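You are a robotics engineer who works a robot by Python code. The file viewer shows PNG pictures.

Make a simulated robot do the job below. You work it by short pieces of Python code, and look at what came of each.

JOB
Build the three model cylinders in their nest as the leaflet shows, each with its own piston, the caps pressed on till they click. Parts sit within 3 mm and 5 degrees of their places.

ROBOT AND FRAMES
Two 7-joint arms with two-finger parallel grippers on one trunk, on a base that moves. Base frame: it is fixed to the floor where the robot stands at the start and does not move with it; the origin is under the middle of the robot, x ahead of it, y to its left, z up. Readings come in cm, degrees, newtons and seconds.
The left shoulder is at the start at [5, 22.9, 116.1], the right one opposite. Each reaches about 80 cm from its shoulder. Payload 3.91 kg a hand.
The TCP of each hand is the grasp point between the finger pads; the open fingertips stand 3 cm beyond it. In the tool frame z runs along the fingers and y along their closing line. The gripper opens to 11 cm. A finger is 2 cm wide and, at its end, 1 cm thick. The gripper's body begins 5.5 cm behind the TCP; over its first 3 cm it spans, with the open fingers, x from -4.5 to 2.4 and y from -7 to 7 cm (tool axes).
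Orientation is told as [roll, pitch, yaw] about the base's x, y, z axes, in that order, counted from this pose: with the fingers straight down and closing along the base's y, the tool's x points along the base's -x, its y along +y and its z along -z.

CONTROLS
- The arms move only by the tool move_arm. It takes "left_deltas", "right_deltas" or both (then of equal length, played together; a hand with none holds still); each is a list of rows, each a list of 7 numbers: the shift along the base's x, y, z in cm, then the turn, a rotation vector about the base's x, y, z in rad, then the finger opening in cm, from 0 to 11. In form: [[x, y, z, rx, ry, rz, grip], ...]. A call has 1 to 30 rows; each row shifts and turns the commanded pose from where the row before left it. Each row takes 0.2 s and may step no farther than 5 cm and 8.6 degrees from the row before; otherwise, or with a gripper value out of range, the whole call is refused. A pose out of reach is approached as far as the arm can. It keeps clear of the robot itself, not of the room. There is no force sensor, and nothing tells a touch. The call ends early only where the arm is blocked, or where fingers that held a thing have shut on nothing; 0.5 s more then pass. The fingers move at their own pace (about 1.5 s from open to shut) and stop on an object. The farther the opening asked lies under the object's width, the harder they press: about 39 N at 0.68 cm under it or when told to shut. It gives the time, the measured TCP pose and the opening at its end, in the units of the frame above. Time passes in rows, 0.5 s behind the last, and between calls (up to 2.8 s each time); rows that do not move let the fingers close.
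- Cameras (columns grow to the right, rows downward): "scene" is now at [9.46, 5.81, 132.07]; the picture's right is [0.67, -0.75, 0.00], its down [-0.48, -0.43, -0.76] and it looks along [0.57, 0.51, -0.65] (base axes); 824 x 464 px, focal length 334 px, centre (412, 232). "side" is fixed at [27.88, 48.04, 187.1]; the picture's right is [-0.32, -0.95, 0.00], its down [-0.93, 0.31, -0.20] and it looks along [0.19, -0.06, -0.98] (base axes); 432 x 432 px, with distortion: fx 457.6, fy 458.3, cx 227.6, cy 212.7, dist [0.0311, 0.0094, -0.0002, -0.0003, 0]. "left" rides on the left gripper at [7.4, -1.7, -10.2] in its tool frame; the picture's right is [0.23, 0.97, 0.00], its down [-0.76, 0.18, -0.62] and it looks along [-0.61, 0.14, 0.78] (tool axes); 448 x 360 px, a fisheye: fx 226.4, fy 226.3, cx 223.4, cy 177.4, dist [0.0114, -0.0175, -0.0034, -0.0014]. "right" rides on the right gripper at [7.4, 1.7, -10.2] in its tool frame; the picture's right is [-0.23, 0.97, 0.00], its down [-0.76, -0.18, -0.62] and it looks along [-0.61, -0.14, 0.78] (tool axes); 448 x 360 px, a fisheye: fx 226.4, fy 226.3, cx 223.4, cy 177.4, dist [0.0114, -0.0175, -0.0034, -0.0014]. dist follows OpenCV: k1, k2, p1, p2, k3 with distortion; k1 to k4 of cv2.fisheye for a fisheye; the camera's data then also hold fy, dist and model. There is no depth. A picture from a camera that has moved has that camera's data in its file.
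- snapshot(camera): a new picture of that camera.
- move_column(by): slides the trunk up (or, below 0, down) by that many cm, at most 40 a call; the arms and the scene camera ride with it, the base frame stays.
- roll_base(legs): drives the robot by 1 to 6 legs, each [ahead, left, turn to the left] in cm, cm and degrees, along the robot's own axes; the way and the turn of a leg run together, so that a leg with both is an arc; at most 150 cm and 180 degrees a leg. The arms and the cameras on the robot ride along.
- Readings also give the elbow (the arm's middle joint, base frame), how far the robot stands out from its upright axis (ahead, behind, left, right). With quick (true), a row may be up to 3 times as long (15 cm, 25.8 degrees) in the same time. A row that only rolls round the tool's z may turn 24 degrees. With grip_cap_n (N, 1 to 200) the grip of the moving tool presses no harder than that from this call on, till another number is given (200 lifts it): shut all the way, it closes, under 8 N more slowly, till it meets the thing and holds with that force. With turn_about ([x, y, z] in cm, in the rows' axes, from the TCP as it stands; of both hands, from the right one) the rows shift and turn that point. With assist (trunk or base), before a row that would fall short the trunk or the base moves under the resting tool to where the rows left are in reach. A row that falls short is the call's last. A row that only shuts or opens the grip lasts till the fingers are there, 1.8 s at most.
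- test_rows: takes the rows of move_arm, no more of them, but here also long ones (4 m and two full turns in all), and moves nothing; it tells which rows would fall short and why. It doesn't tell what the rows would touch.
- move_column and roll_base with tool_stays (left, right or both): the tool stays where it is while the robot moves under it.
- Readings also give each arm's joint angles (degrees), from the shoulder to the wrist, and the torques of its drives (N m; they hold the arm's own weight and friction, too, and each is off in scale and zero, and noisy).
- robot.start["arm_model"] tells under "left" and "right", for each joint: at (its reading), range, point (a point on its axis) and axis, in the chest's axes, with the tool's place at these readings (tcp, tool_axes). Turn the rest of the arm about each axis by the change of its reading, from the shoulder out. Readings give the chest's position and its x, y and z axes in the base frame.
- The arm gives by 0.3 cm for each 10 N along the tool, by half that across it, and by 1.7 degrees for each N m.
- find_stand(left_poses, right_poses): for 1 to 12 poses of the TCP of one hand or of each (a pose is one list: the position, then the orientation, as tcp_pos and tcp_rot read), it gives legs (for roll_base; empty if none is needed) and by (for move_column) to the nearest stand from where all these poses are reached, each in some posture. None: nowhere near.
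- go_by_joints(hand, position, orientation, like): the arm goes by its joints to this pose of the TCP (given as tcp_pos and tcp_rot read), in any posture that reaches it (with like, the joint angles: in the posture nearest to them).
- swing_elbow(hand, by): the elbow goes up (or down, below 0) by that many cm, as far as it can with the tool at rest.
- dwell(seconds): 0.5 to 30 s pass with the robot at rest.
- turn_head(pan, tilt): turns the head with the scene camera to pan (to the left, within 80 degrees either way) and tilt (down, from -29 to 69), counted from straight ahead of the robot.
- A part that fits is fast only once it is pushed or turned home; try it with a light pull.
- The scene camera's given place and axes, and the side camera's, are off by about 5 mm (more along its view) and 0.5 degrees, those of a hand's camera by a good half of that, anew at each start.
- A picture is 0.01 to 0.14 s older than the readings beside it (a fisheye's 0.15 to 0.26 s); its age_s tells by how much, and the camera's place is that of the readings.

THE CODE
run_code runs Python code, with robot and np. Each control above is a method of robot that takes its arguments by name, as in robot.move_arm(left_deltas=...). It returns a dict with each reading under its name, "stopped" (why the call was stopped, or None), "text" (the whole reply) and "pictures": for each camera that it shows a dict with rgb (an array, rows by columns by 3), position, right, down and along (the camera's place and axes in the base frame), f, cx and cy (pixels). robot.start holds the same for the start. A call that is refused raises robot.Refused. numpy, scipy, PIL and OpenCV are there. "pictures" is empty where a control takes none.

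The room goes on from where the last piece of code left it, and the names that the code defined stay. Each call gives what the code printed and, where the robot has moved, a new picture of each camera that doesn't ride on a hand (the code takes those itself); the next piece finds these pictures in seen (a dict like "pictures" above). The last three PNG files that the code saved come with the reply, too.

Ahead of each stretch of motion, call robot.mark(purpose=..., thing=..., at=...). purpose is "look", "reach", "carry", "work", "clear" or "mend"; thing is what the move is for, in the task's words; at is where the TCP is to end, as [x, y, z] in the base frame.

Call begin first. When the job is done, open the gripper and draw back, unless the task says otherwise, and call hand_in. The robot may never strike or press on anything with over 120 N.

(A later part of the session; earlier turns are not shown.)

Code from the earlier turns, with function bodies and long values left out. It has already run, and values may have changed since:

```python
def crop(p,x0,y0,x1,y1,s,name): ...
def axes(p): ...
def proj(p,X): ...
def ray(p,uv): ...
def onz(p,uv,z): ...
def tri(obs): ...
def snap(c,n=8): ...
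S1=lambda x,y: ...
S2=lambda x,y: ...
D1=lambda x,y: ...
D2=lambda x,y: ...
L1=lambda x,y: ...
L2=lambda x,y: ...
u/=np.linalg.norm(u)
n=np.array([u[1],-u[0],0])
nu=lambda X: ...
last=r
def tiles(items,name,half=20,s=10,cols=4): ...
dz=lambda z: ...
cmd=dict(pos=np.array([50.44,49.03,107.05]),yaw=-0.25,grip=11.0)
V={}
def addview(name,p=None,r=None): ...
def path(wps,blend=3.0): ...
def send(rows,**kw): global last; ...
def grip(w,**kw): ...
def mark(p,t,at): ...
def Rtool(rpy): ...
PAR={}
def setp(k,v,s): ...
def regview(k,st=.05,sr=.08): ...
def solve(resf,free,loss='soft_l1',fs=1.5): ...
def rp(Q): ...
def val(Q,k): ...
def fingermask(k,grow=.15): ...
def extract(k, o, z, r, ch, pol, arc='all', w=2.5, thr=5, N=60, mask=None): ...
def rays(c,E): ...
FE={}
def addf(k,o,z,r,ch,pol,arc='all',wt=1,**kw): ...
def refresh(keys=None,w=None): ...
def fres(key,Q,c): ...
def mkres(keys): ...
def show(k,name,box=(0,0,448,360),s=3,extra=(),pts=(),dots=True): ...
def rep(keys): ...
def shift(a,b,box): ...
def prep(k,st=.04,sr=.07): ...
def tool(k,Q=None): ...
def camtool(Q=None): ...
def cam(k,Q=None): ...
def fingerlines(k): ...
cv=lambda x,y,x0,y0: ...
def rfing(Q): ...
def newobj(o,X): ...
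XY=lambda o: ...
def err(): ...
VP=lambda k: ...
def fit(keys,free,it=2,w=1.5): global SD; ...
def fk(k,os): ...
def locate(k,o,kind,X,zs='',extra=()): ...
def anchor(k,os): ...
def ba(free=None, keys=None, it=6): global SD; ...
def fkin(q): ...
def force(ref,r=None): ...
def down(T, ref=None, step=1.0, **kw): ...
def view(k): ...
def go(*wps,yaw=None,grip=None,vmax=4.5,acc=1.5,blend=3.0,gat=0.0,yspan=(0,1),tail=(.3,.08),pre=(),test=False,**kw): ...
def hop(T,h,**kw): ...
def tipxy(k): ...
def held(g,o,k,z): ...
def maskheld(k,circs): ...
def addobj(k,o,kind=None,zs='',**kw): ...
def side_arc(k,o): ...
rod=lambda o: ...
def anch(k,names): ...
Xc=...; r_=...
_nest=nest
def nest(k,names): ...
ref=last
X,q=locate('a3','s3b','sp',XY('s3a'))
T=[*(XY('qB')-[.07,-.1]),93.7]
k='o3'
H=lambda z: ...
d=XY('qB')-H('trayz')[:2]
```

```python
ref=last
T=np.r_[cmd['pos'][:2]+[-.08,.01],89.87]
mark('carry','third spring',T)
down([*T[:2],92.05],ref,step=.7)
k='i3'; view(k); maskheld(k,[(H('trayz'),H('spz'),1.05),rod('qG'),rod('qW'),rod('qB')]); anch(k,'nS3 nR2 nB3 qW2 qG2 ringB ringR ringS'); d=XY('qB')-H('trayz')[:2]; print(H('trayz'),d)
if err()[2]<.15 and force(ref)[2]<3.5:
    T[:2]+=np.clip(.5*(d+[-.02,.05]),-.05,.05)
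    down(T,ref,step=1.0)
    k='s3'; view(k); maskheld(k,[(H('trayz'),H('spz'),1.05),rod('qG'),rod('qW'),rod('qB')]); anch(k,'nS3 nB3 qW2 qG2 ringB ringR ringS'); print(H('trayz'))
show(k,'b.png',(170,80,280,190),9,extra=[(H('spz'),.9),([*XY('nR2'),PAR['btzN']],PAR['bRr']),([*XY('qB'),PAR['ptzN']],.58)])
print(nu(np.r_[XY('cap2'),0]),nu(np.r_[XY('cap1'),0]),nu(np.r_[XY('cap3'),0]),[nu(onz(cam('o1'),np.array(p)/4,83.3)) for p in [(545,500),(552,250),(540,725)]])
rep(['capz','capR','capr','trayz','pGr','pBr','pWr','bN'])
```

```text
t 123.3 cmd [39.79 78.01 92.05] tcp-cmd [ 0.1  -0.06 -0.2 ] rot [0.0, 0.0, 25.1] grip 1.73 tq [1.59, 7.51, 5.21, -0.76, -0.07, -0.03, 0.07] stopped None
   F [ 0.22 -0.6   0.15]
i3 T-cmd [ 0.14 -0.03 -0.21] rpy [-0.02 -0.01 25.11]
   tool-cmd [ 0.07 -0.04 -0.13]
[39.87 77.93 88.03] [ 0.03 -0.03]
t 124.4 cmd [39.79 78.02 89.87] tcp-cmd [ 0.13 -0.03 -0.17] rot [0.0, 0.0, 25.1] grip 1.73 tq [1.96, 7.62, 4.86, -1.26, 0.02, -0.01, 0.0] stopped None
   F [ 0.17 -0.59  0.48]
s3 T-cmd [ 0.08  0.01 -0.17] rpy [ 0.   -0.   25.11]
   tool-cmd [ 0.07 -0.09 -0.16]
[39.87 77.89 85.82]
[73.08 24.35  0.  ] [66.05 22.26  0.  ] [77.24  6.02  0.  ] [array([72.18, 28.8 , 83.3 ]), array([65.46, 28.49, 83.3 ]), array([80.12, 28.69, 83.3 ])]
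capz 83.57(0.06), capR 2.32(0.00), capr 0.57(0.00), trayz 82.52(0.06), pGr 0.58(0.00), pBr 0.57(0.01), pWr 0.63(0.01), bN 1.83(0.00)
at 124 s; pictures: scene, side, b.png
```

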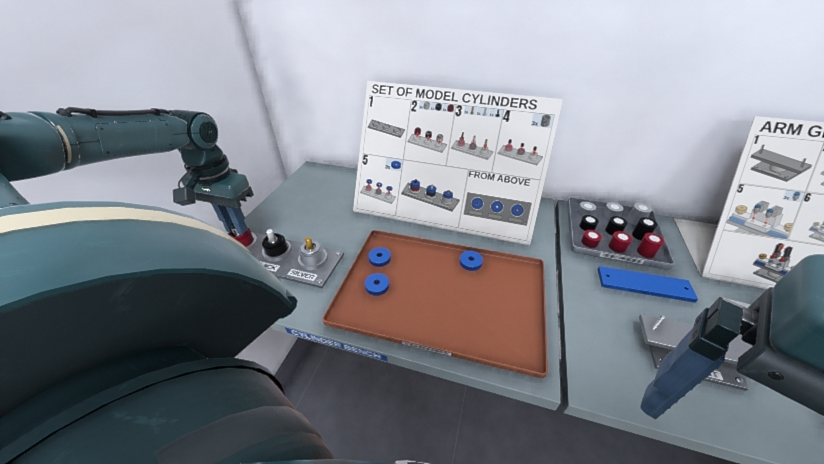

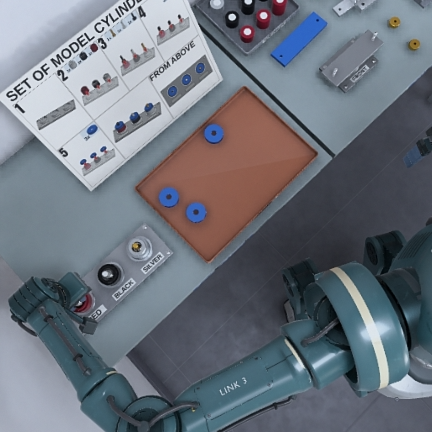

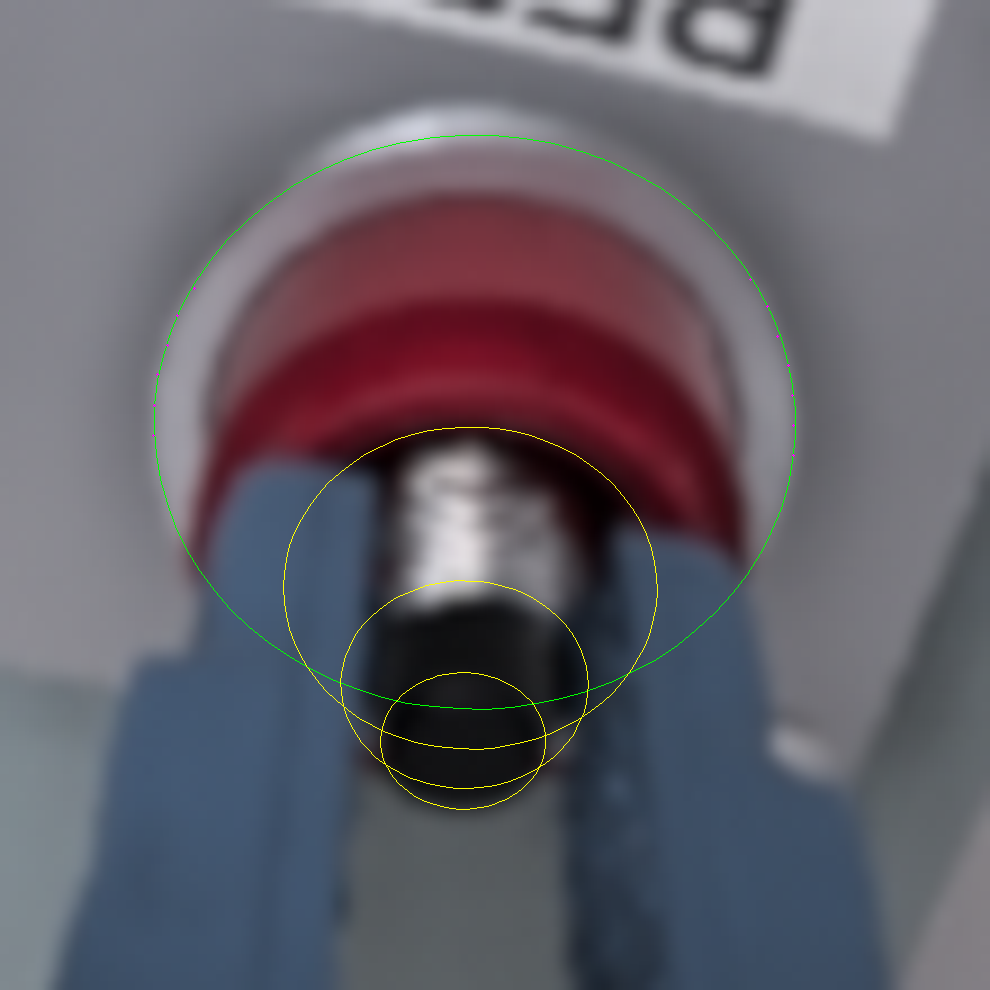

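```python
mark('clear','third spring',cmd['pos'])
grip(4.0)
k='r3'; view(k); newobj('qB2',XY('qB')); newobj('nR3',XY('nR2'))
maskheld(k,[rod('qG'),rod('qW'),rod('qB')]); nest(k,'nS3 qG2 nR3 qW2 nB3 qB2 ringB ringR ringS'); show(k,'c.png',(170,80,280,190),9)
T=[*(XY('cap1')-[.08,-.05]),87.9]
mark('reach','first cap',T)
go([*cmd['pos'][:2],94.3],[*T[:2],93.3],T,blend=2.5,grip=6.6,gat=.1)
view('h4'); anchor('h4','cap2 cap3'); locate('h4','c1a','cap',XY('cap1')); print(XY('cap1'))
show('h4','a.png',(0,0,448,220),4)
show('h4','b.png',(180,85,270,175),11,dots=False)
```

```text
t 125.2 cmd [39.79 78.02 89.87] tcp-cmd [ 0.12 -0.03 -0.18] rot [0.0, 0.0, 25.1] grip 4.03 tq [2.06, 7.78, 4.96, -0.73, 0.02, -0.1, -0.01] stopped None
r3 T-cmd [ 0.08  0.01 -0.18] rpy [ 0.    0.   25.11]
t 128.3 cmd [50.67 47.83 87.9 ] tcp-cmd [ 0.22 -0.23 -0.19] rot [0.0, 0.0, 25.1] grip 6.62 tq [5.91, 5.48, 4.72, 1.04, -0.04, -0.03, 0.02] stopped None
   q [61.2, 81.0, -76.7, 115.1, 79.4, -78.2, 60.0] elbow [25.82, 62.99, 113.37]
h4 T-cmd [ 0.13 -0.2  -0.15] rpy [ 0.04 -0.06 25.11]
anchor h4 [ 0.01 -0.04 -0.   -0.06 -0.03  0.07] med 0.21
c1a [50.74 47.74] rel tool [-0.    0.16] [] [(60, 0.2), (24, 0.5), (22, 0.31)]
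[50.75 47.78]
at 128 s; pictures: scene, side, c.png, a.png, b.png
```

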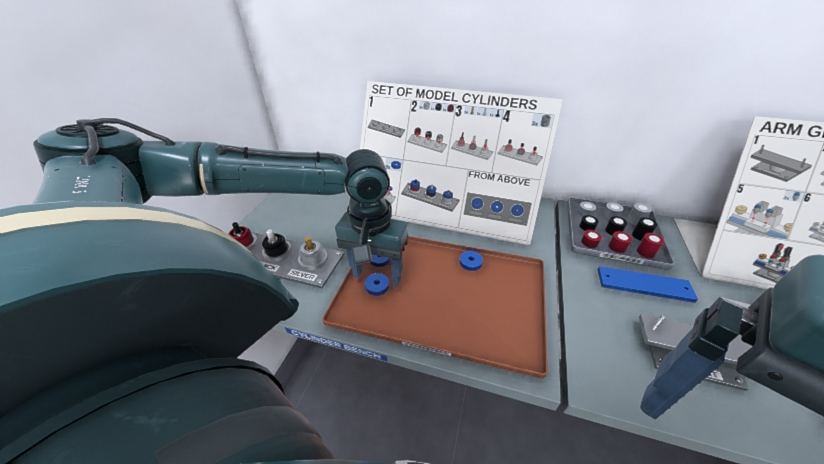

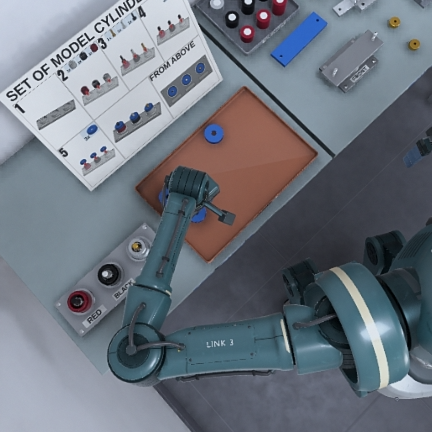

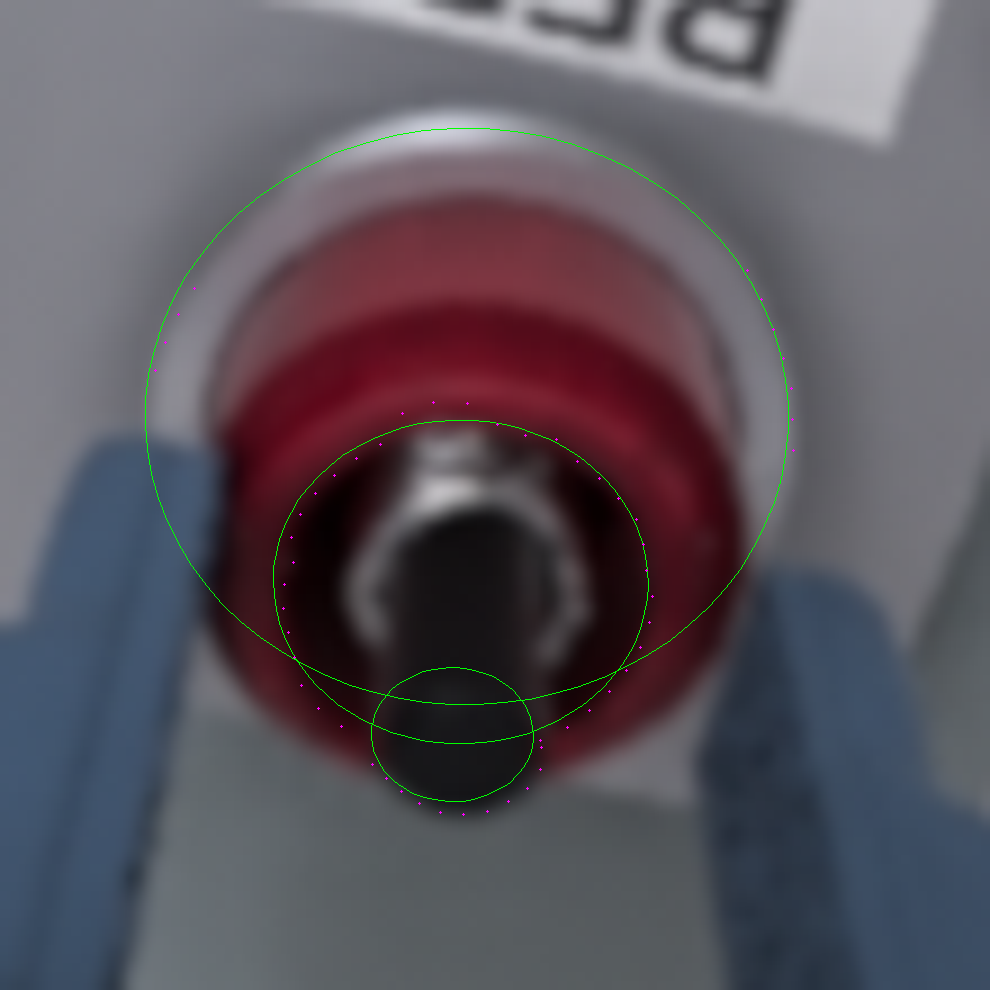

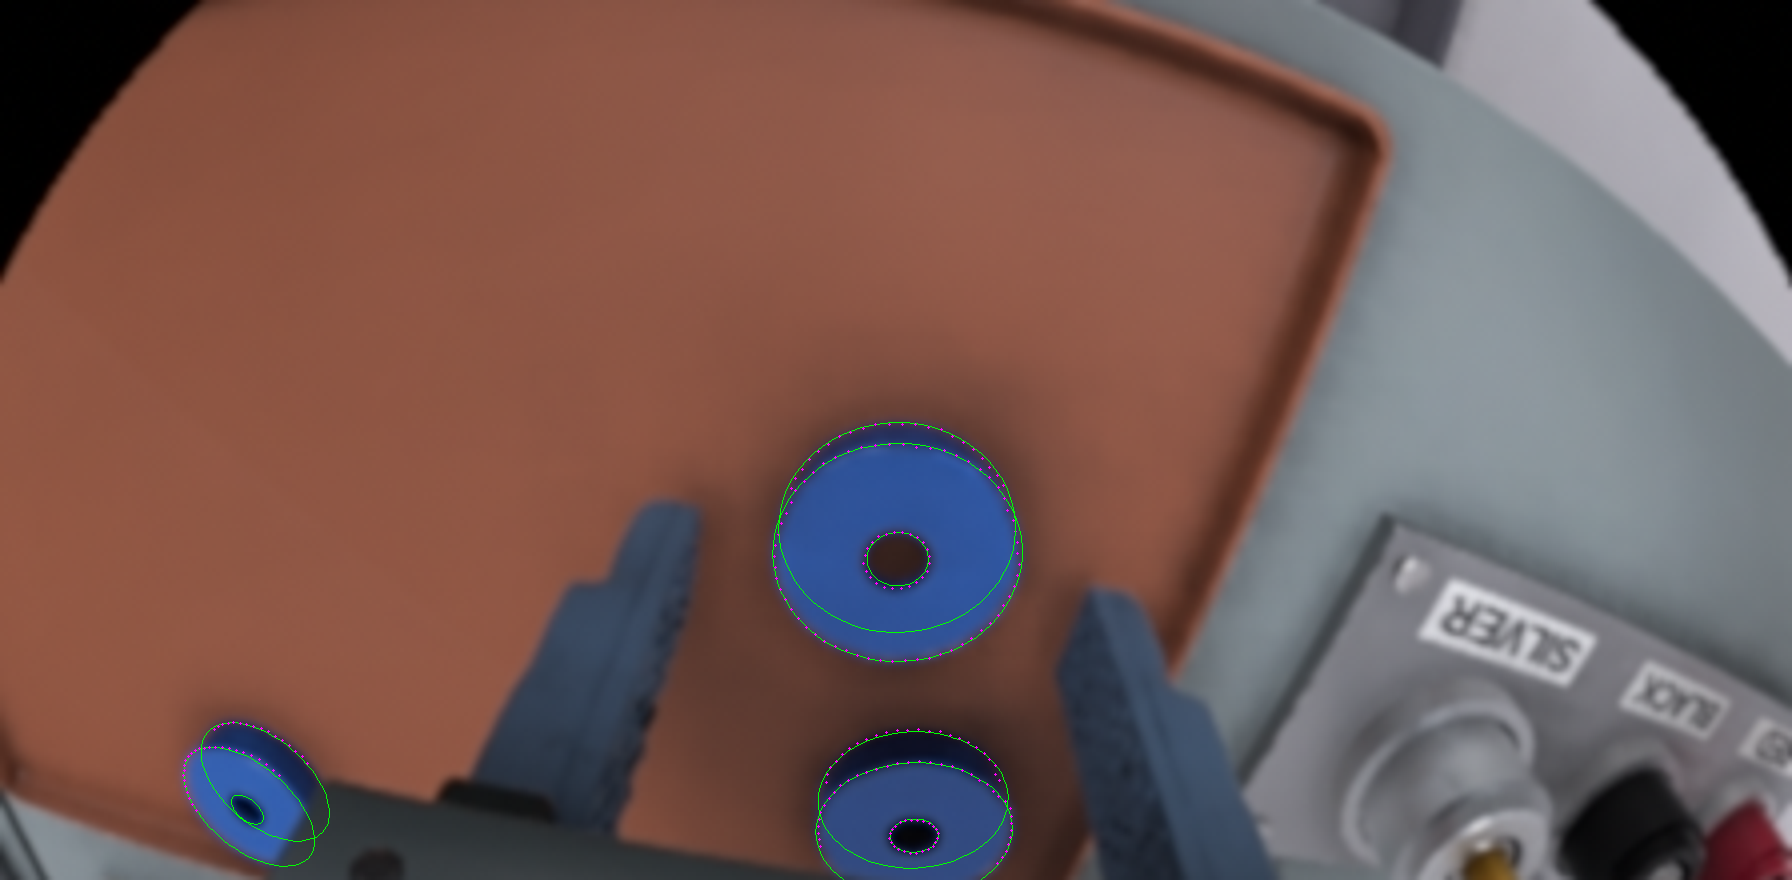

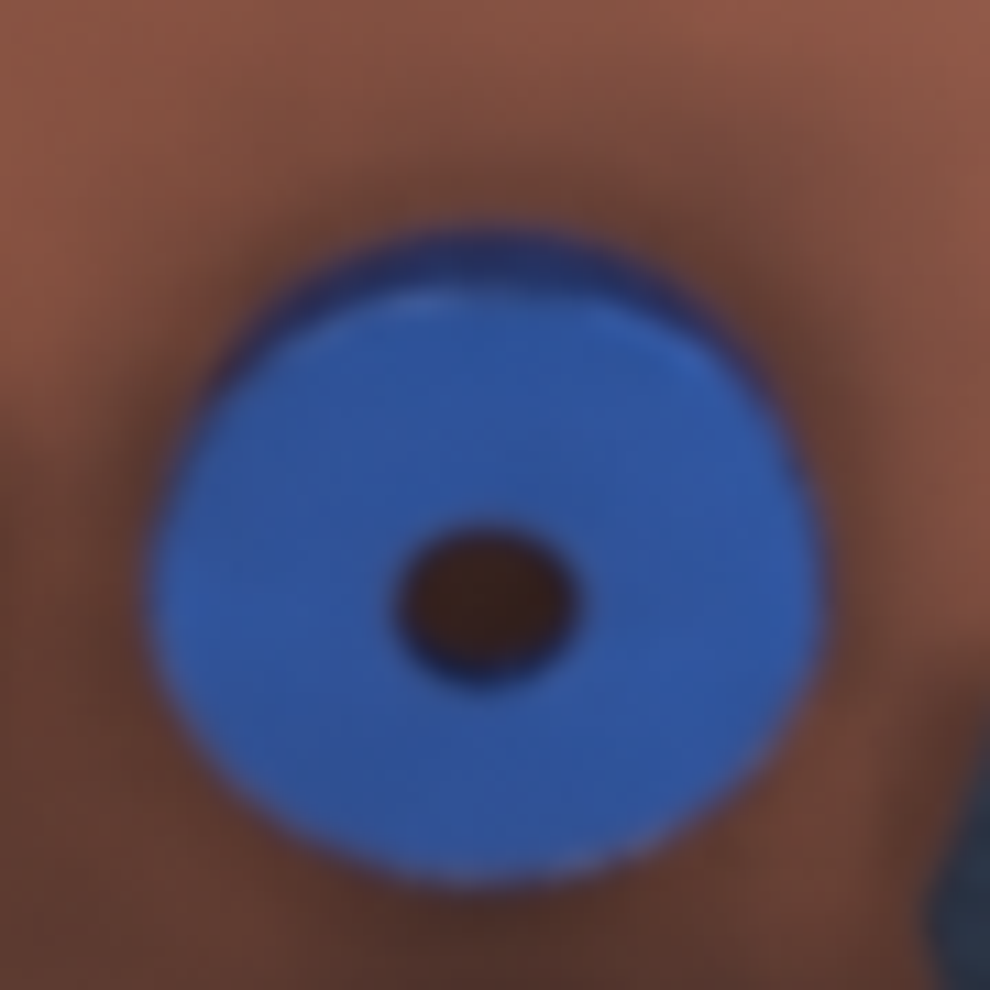

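```python
setp('capzh',PAR['capz']+.06,.1)
for q in list(FE):
    if q[2:]==('capz','capr'): FE[(q[0],q[1],'capzh','capr')]=FE.pop(q)
_addobj2=addobj
def addobj(k,o,kind=None,zs='',**kw):
    if (kind or o).startswith('cap'):
        addf(k,o,'capz'+zs,'capR','B',-1,**kw); addf(k,o,'capzh'+zs,'capr','B',1,N=24,**kw); addf(k,o,'trayz'+zs,'capR','R',1,'near',wt=.4,**kw)
    else: _addobj2(k,o,kind,zs,**kw)
d=XY('c1a')-tipxy('h4'); print(d)
T=[*(cmd['pos'][:2]+d),85.87]
mark('reach','first cap',T); ref=last
cmd['grip']=6.2
down(T,ref)
view('a4'); assert np.abs(err()).max()<.35
anchor('a4','cap2 cap3')
X,q=locate('a4','c1b','cap',XY('c1a'))
assert np.linalg.norm(X-XY('c1a'))<.25 and sum(v[0] for v in q.values())>60
grip(0,grip_cap_n=200)
view('g4'); anchor('g4','cap2 cap3'); locate('g4','c1c','cap',XY('c1b')); print(tool('g4')[0])
show('g4','b.png',(170,90,280,190),9)
```

```text
[-0.08  0.17]
t 129.2 cmd [50.59 48.   85.87] tcp-cmd [ 0.2  -0.23 -0.09] rot [0.0, 0.0, 25.1] grip 6.22 tq [5.5, 5.46, 4.61, 0.75, -0.02, -0.03, -0.03] stopped None
   F [-0.01 -0.04  0.78]
a4 T-cmd [ 0.15 -0.18 -0.14] rpy [ 0.04 -0.04 25.06]
anchor a4 [-0.01 -0.02  0.07 -0.02 -0.01  0.01] med 0.225
c1b [50.76 47.77] rel tool [-0.01 -0.04] [] [(60, 0.19), (24, 0.6), (21, 0.2)]
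t 130.3 cmd [50.59 48.   85.87] tcp-cmd [ 0.2  -0.21 -0.11] rot [0.0, 0.0, 25.1] grip 4.45 tq [6.34, 5.81, 4.77, 1.19, 0.03, -0.12, 0.05] stopped None
g4 T-cmd [ 0.16 -0.16 -0.16] rpy [ 0.03 -0.04 25.06]
anchor g4 [-0.01 -0.04  0.   -0.07 -0.05  0.07] med 0.20500000000000002
c1c [50.75 47.79] rel tool [-0.01 -0.  ] [] [(41, 0.18), (24, 0.6), (20, 0.18)]
[50.74 47.8  85.71]
at 130 s; pictures: scene, side, b.png
```

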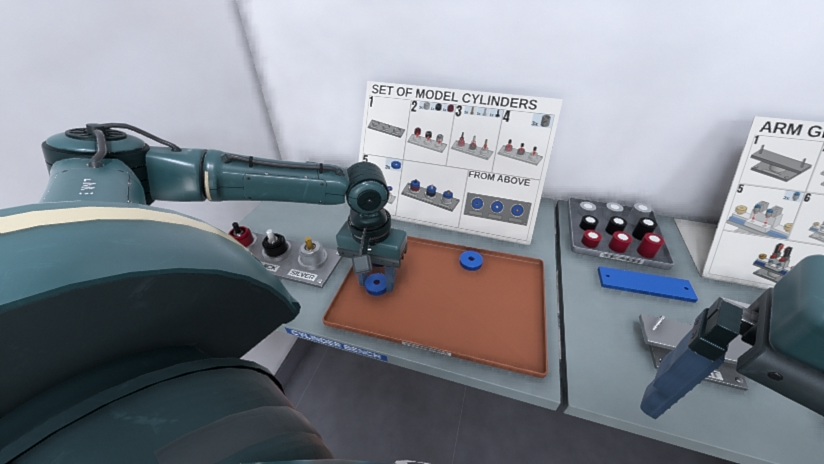

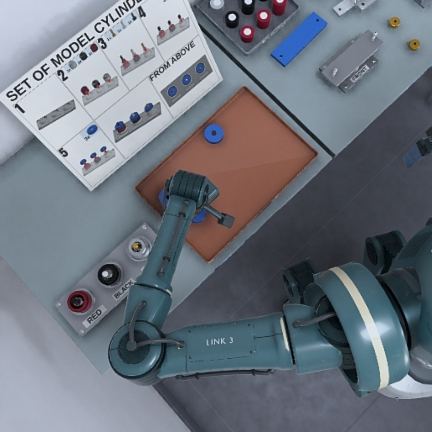

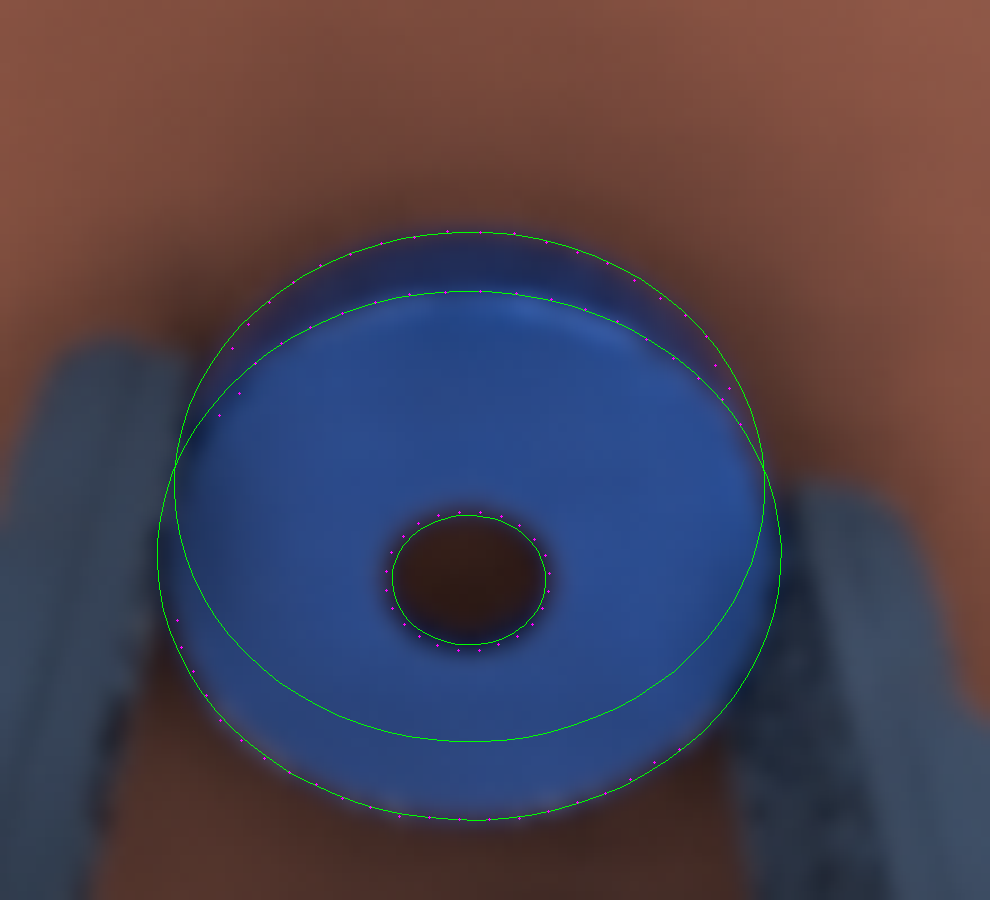

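```python
T=[*(XY('qG2')-[.13,-.08]),92.0]
mark('carry','first cap',T)
go([*cmd['pos'][:2],91],[T[0]+1.5,T[1]-6,94.4],[*T[:2],94.6],T,blend=2.3)
k='o4'; view(k); H=lambda z:held('g4','c1c',k,z)
rods=lambda:[rod('qG'),rod('qW'),rod('qB')]
maskheld(k,[(H('trayz'),H('capz'),2.45)]+rods())
nest(k,'nR3 nB3 qW2 qB2 ringB ringR ringS cap2')
ba(it=4); refresh(w=1.5); ba(it=3); rep(['nR3x','nR3y','qB2x','qB2y','qW2x','qW2y','nB3x','nB3y','nS3x','nS3y','qG2x','qG2y','btzN','bszN','ptzN','capz','capzh','trayz'])
d=XY('qG2')-H('capz')[:2]; print('d',d,H('trayz'),'T-cmd',tool(k)[0]-cmd['pos'])
show(k,'a.png',(0,0,448,220),4)
show(k,'b.png',(165,70,285,190),8,extra=[(H('capz'),2.32),(H('trayz'),2.3),(H('capzh'),.61),([*XY('qG2'),PAR['ptzN']],.58),([*XY('nS3'),PAR['bszN']],2.3)])
```

```text
t 132.5 cmd [46.8  62.59 92.  ] tcp-cmd [ 0.14 -0.1  -0.24] rot [0.0, 0.0, 25.1] grip 4.45 tq [3.11, 6.47, 5.05, 0.18, -0.06, -0.09, 0.03] stopped None
   q [60.2, 98.0, -73.5, 103.2, 90.9, -76.4, 31.1] elbow [17.72, 63.36, 118.21]
o4 T-cmd [ 0.14 -0.09 -0.29] rpy [-0.04 -0.06 25.08]
med res px 0.174
med res px 0.188
nR3x 39.87(0.04), nR3y 77.92(0.03), qB2x 39.90(0.04), qB2y 77.91(0.04), qW2x 43.31(0.03), qW2y 70.29(0.03), nB3x 43.34(0.03), nB3y 70.29(0.03), nS3x 46.96(0.03), nS3y 62.52(0.03), qG2x 46.94(0.03), qG2y 62.52(0.03), btzN 86.49(0.05), bszN 85.82(0.05), ptzN 88.58(0.05), capz 83.57(0.05), capzh 83.62(0.05), trayz 82.53(0.05)
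d [0.02 0.02] [46.92 62.5  88.64] T-cmd [ 0.12 -0.08 -0.2 ]
at 133 s; pictures: scene, side, a.png, b.png
```

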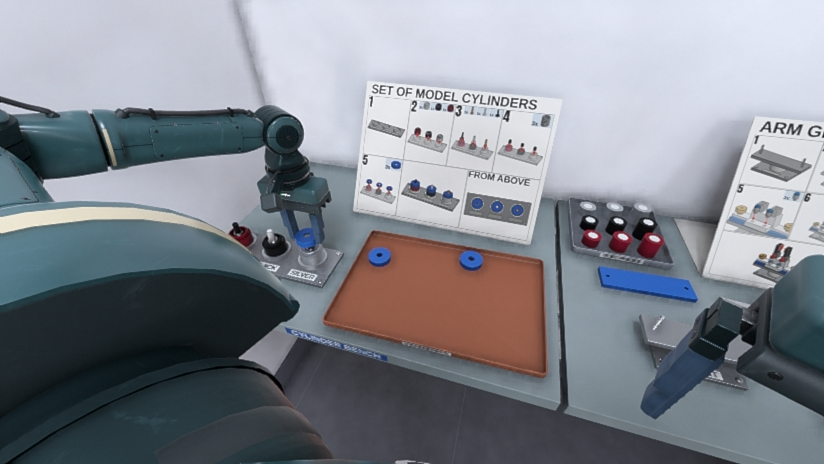

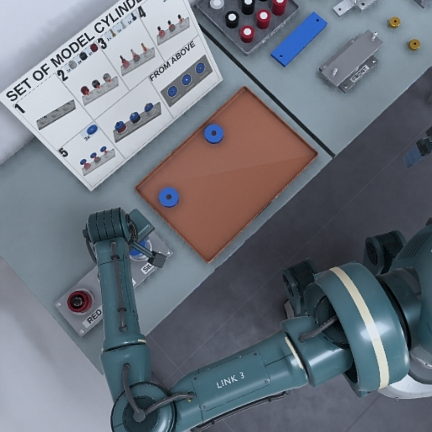

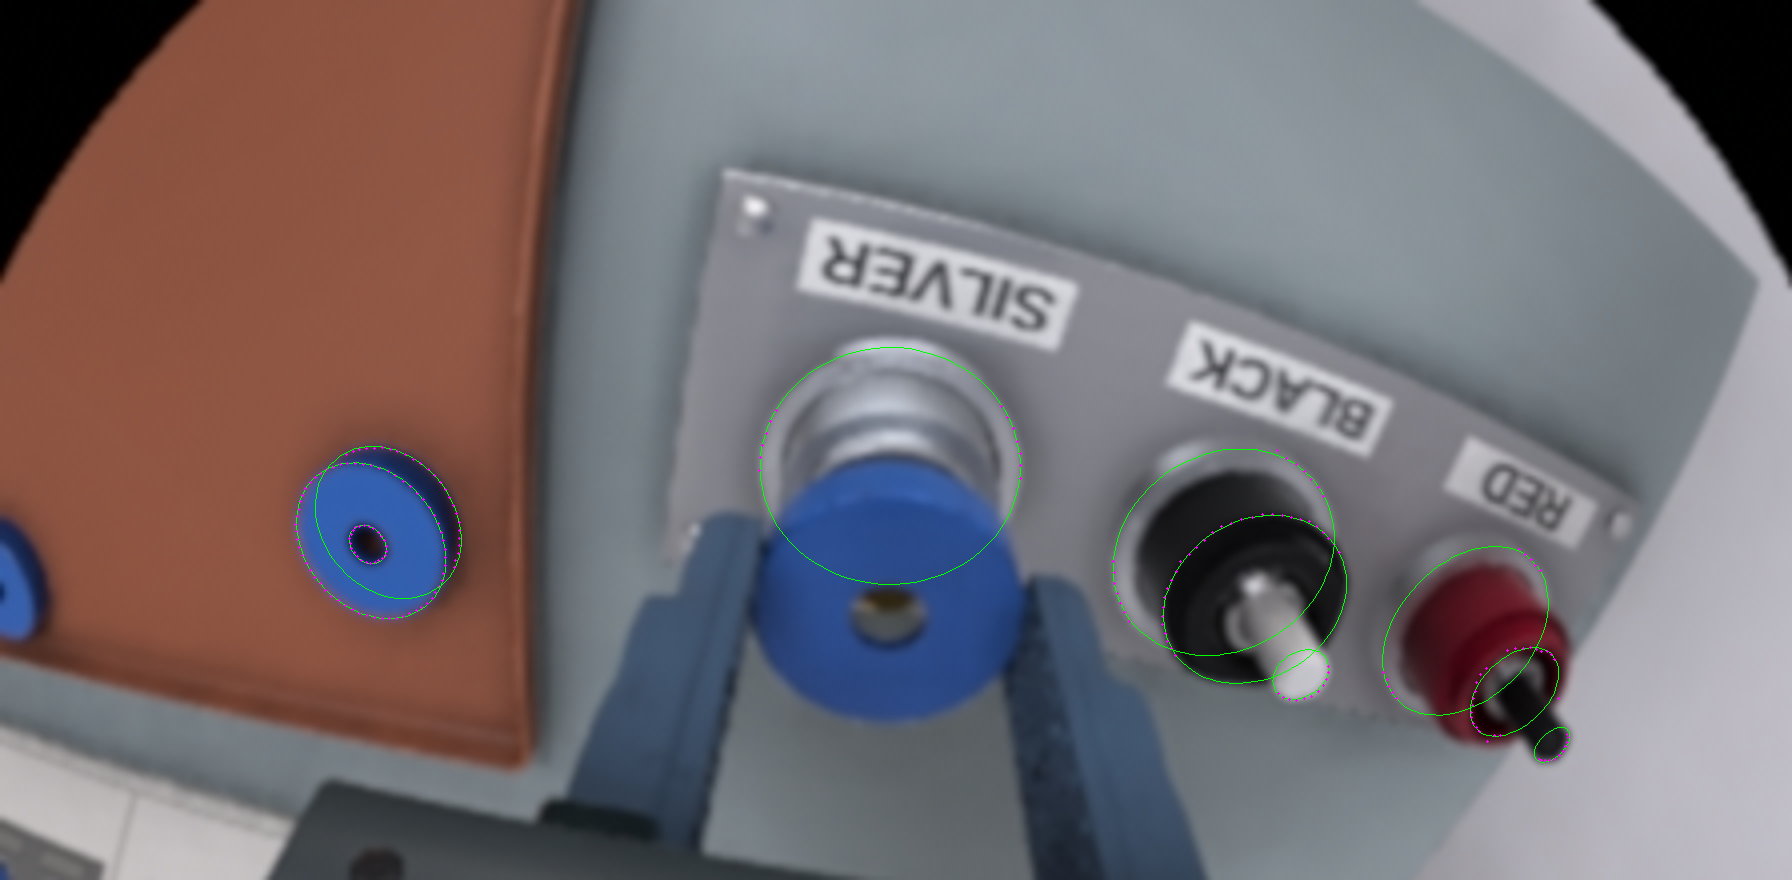

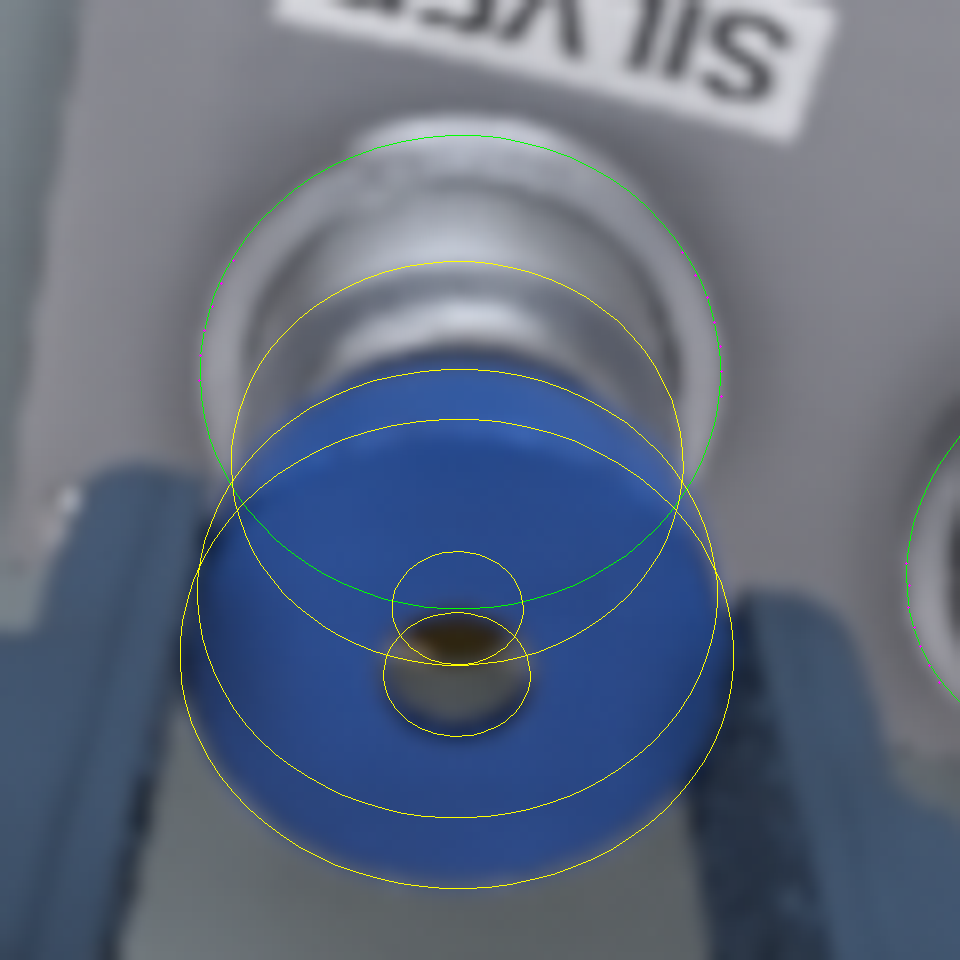

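```python
ref=last
T=np.r_[cmd['pos'][:2]+[.01,.02],89.5]
mark('carry','first cap',T)
def capview(name,anchors):
    global k
    k=name; view(k); maskheld(k,[(H('trayz')-dz(.2),H('capz'),2.45)]+rods()); anch(k,anchors); print('   cap top',H('capzh'))
down([*T[:2],90.75],ref,step=.6)
capview('i4','nR3 nB3 qW2 qB2 ringB ringR ringS cap2'); d=XY('nS3')-H('capz')[:2]; print(d)
show(k,'a.png',(165,70,285,190),8,extra=[(H('capz'),2.32),(H('capzh'),.61),([*XY('qG2'),PAR['ptzN']],.58)])
if err()[2]<.05 and force(ref)[2]<3.5:
    T[:2]+=np.clip(.5*d,-.05,.05)
    down(T,ref,step=.6)
    capview('j4','nR3 nB3 qW2 qB2 ringB ringR ringS cap2')
    show(k,'b.png',(165,70,285,190),8,extra=[(H('capz'),2.32),(H('capzh'),.61),([*XY('qG2'),PAR['ptzN']],.58),([*XY('nS3'),PAR['bszN']],2.3)])
```

```text
t 133.5 cmd [46.81 62.61 90.75] tcp-cmd [ 0.17 -0.15 -0.12] rot [0.0, 0.0, 25.1] grip 4.45 tq [3.36, 6.54, 4.94, -0.02, -0.04, 0.0, 0.07] stopped None
   F [-0.36 -0.02  0.33]
i4 T-cmd [ 0.12 -0.07 -0.15] rpy [ 0.03 -0.05 25.07]
   tool-cmd [ 0.07 -0.09 -0.19]
   cap top [46.89 62.52 88.49]
[0.08 0.01]
t 134.6 cmd [46.85 62.61 89.5 ] tcp-cmd [ 0.21 -0.15 -0.32] rot [0.0, 0.0, 25.0] grip 4.45 tq [3.42, 7.23, 4.34, 0.3, 0.25, 0.05, -0.01] stopped None
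   F [-0.18  1.07  1.03]
j4 T-cmd [ 0.21 -0.2  -0.32] rpy [-0.01 -0.08 25.01]
   tool-cmd [ 0.14 -0.09  0.  ]
   cap top [46.99 62.52 87.43]
at 135 s; pictures: scene, side, a.png, b.png
```

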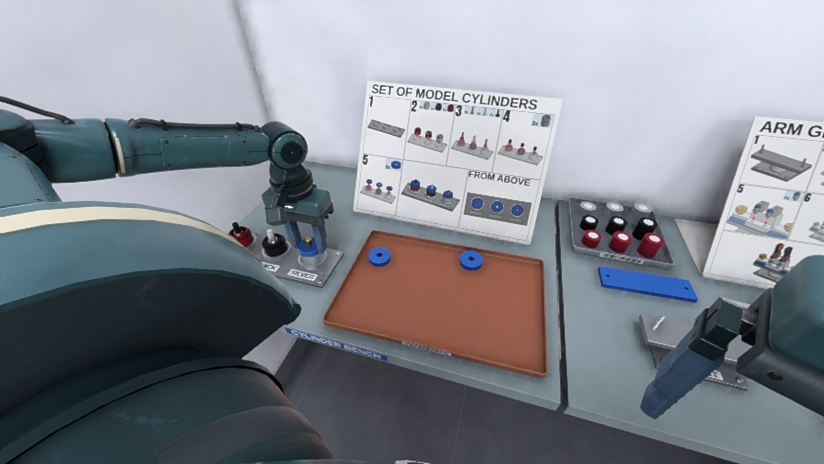

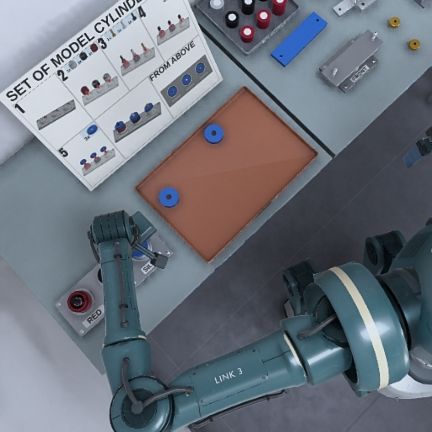

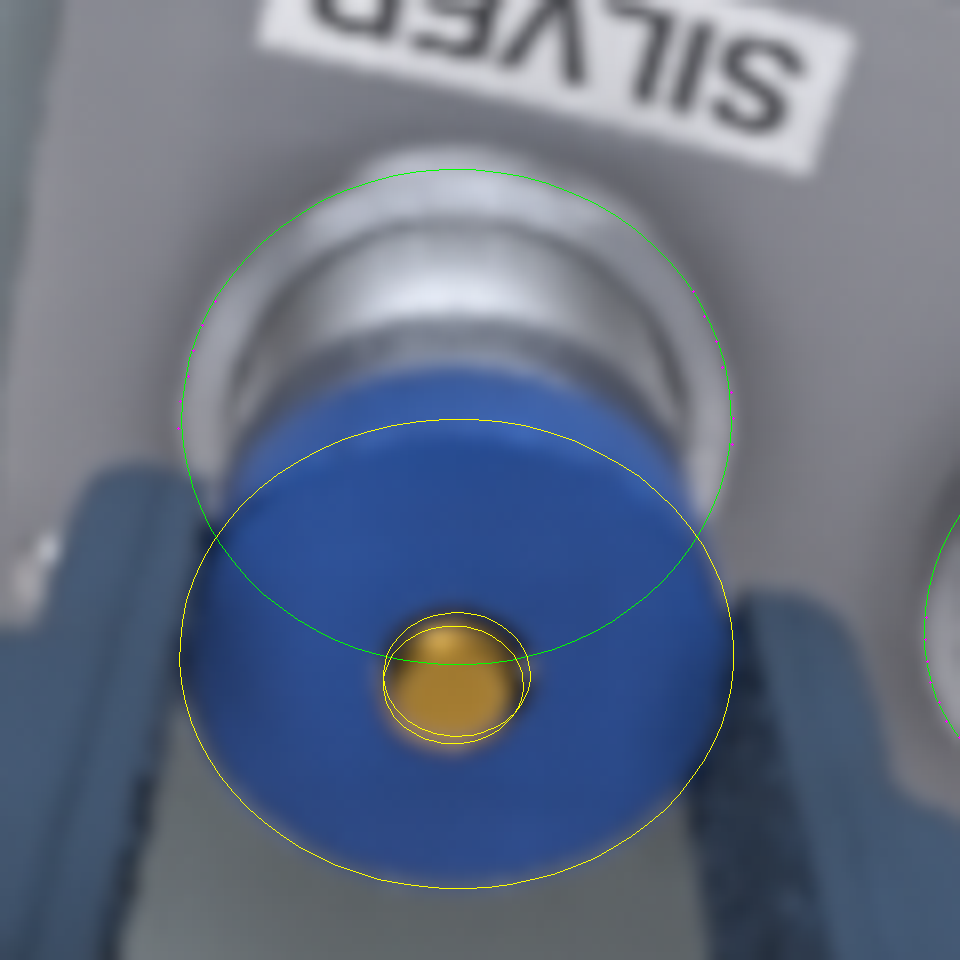

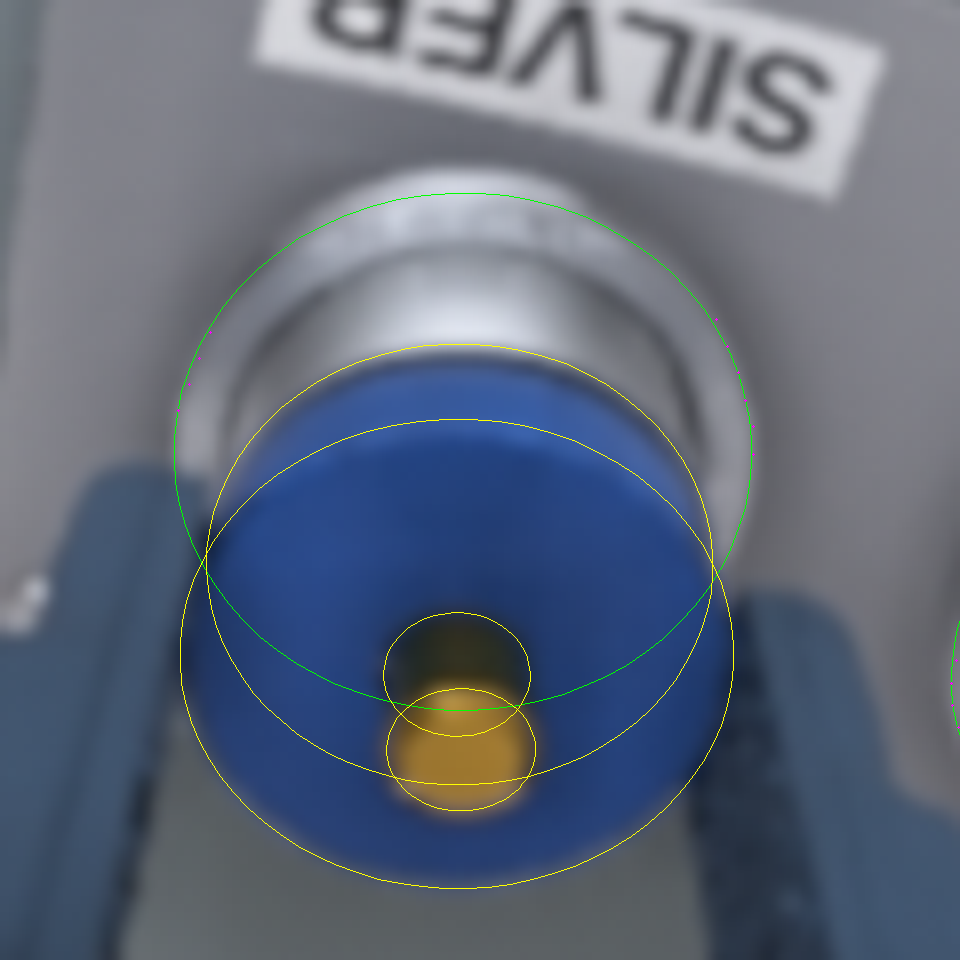

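```python
T=np.r_[cmd['pos'][:2]+[-.04,.02],88.5]
mark('work','first cap',T)
down(T,ref,step=.35)
capview('p4','nR3 nB3 qW2 qB2 ringB ringR ringS cap2'); print(last['left_tcp_pos'])
show(k,'b.png',(165,70,285,190),8,extra=[(H('capz'),2.32),(H('capzh'),.61),([*XY('qG2'),PAR['ptzN']],.58),([*XY('nS3'),PAR['bszN']],2.3)])
crop(snap('scene'),280,215,340,275,14,'a.png')
```

```text
t 135.4 cmd [46.81 62.63 88.5 ] tcp-cmd [ 0.21 -0.22  0.71] rot [0.0, -0.2, 25.0] grip 4.45 tq [-0.17, 3.41, 1.61, 0.24, -0.01, 0.44, 0.06] stopped None
   F [-2.39  0.4  14.05]
p4 T-cmd [ 0.18 -0.21  0.59] rpy [ 0.01 -0.2  25.07]
   tool-cmd [ 0.14 -0.13  0.58]
   cap top [46.96 62.5  87.01]
[47.02, 62.41, 89.21]
at 135 s; pictures: scene, side, b.png, a.png
```

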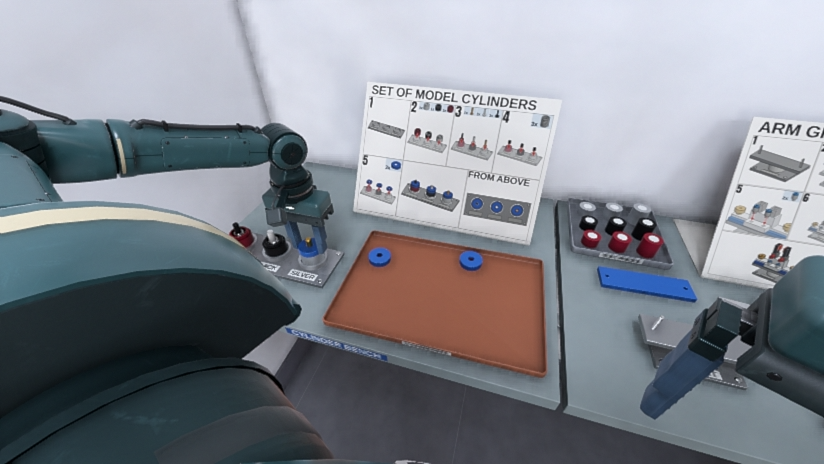

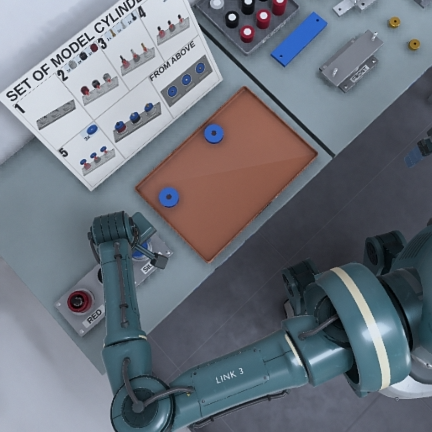

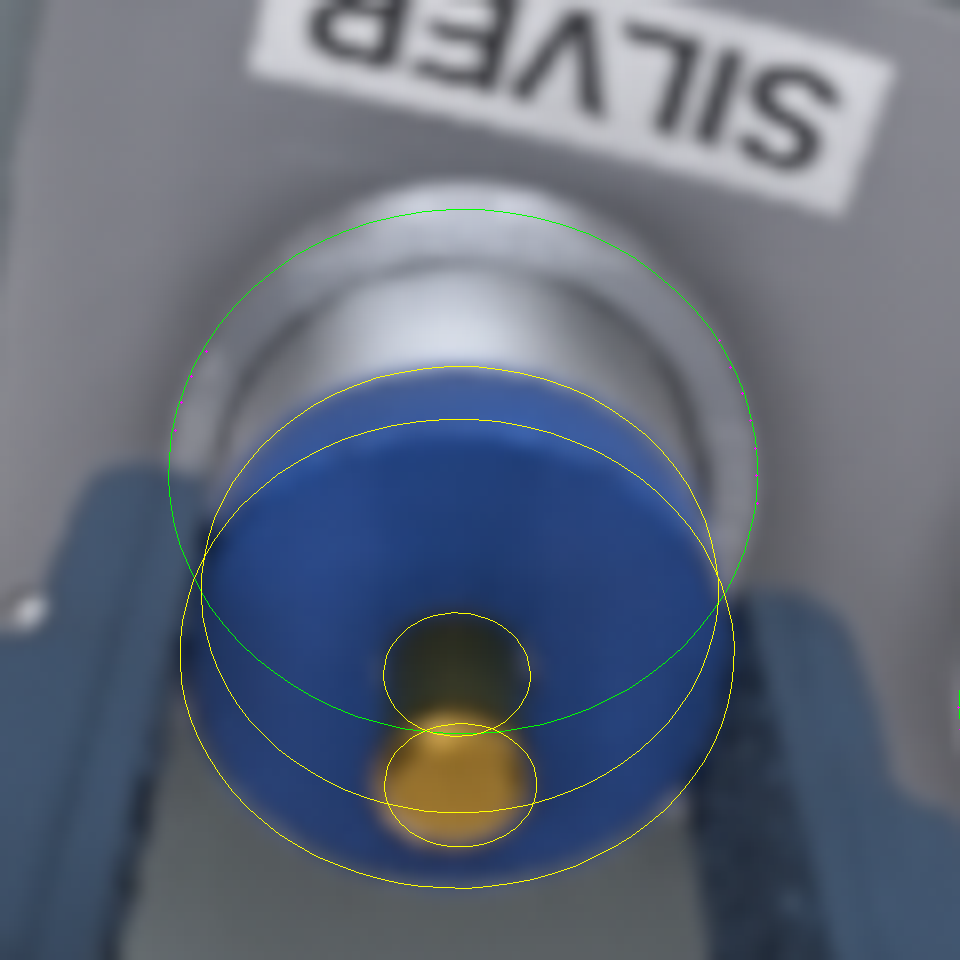

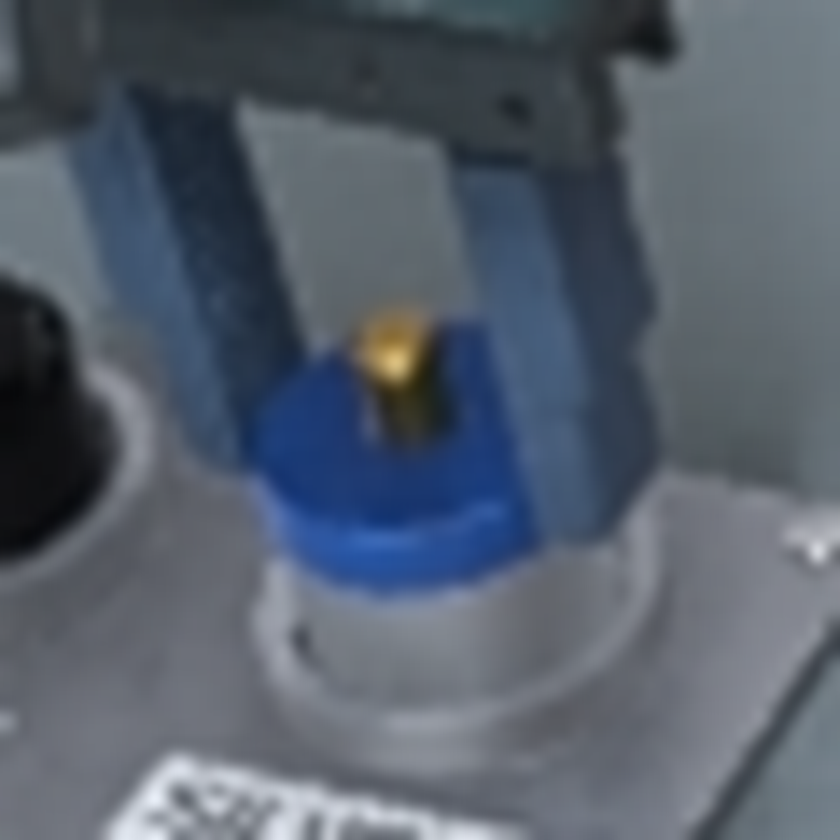

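```python
T=np.r_[cmd['pos'][:2]+[-.03,.02],87.8]
mark('work','first cap',T)
down(T,ref,step=.35)
capview('q4','nR3 nB3 qW2 qB2 ringB ringR ringS cap2'); print(last['left_tcp_pos'],last['chest position'])
show(k,'b.png',(165,70,285,190),8,extra=[(H('capz'),2.32),(H('capzh'),.61),([*XY('qG2'),PAR['ptzN']],.58),([*XY('nS3'),PAR['bszN']],2.3)])
SA=snap('scene'); crop(SA,280,215,340,275,14,'a.png')
```

```text
t 136.4 cmd [46.78 62.65 87.8 ] tcp-cmd [ 0.24 -0.1   1.27] rot [0.2, -0.6, 25.3] grip 4.46 tq [-3.15, -0.32, -1.69, 0.48, 0.05, 1.24, 0.08] stopped None
   F [-6.07  0.98 28.92]
q4 T-cmd [ 0.27 -0.18  1.2 ] rpy [ 0.19 -0.64 25.29]
   tool-cmd [ 0.17 -0.17  1.26]
   cap top [46.97 62.49 86.99]
[47.02, 62.55, 89.07] [14.24, 9.39, 116.09]
at 136 s; pictures: scene, side, b.png, a.png
```

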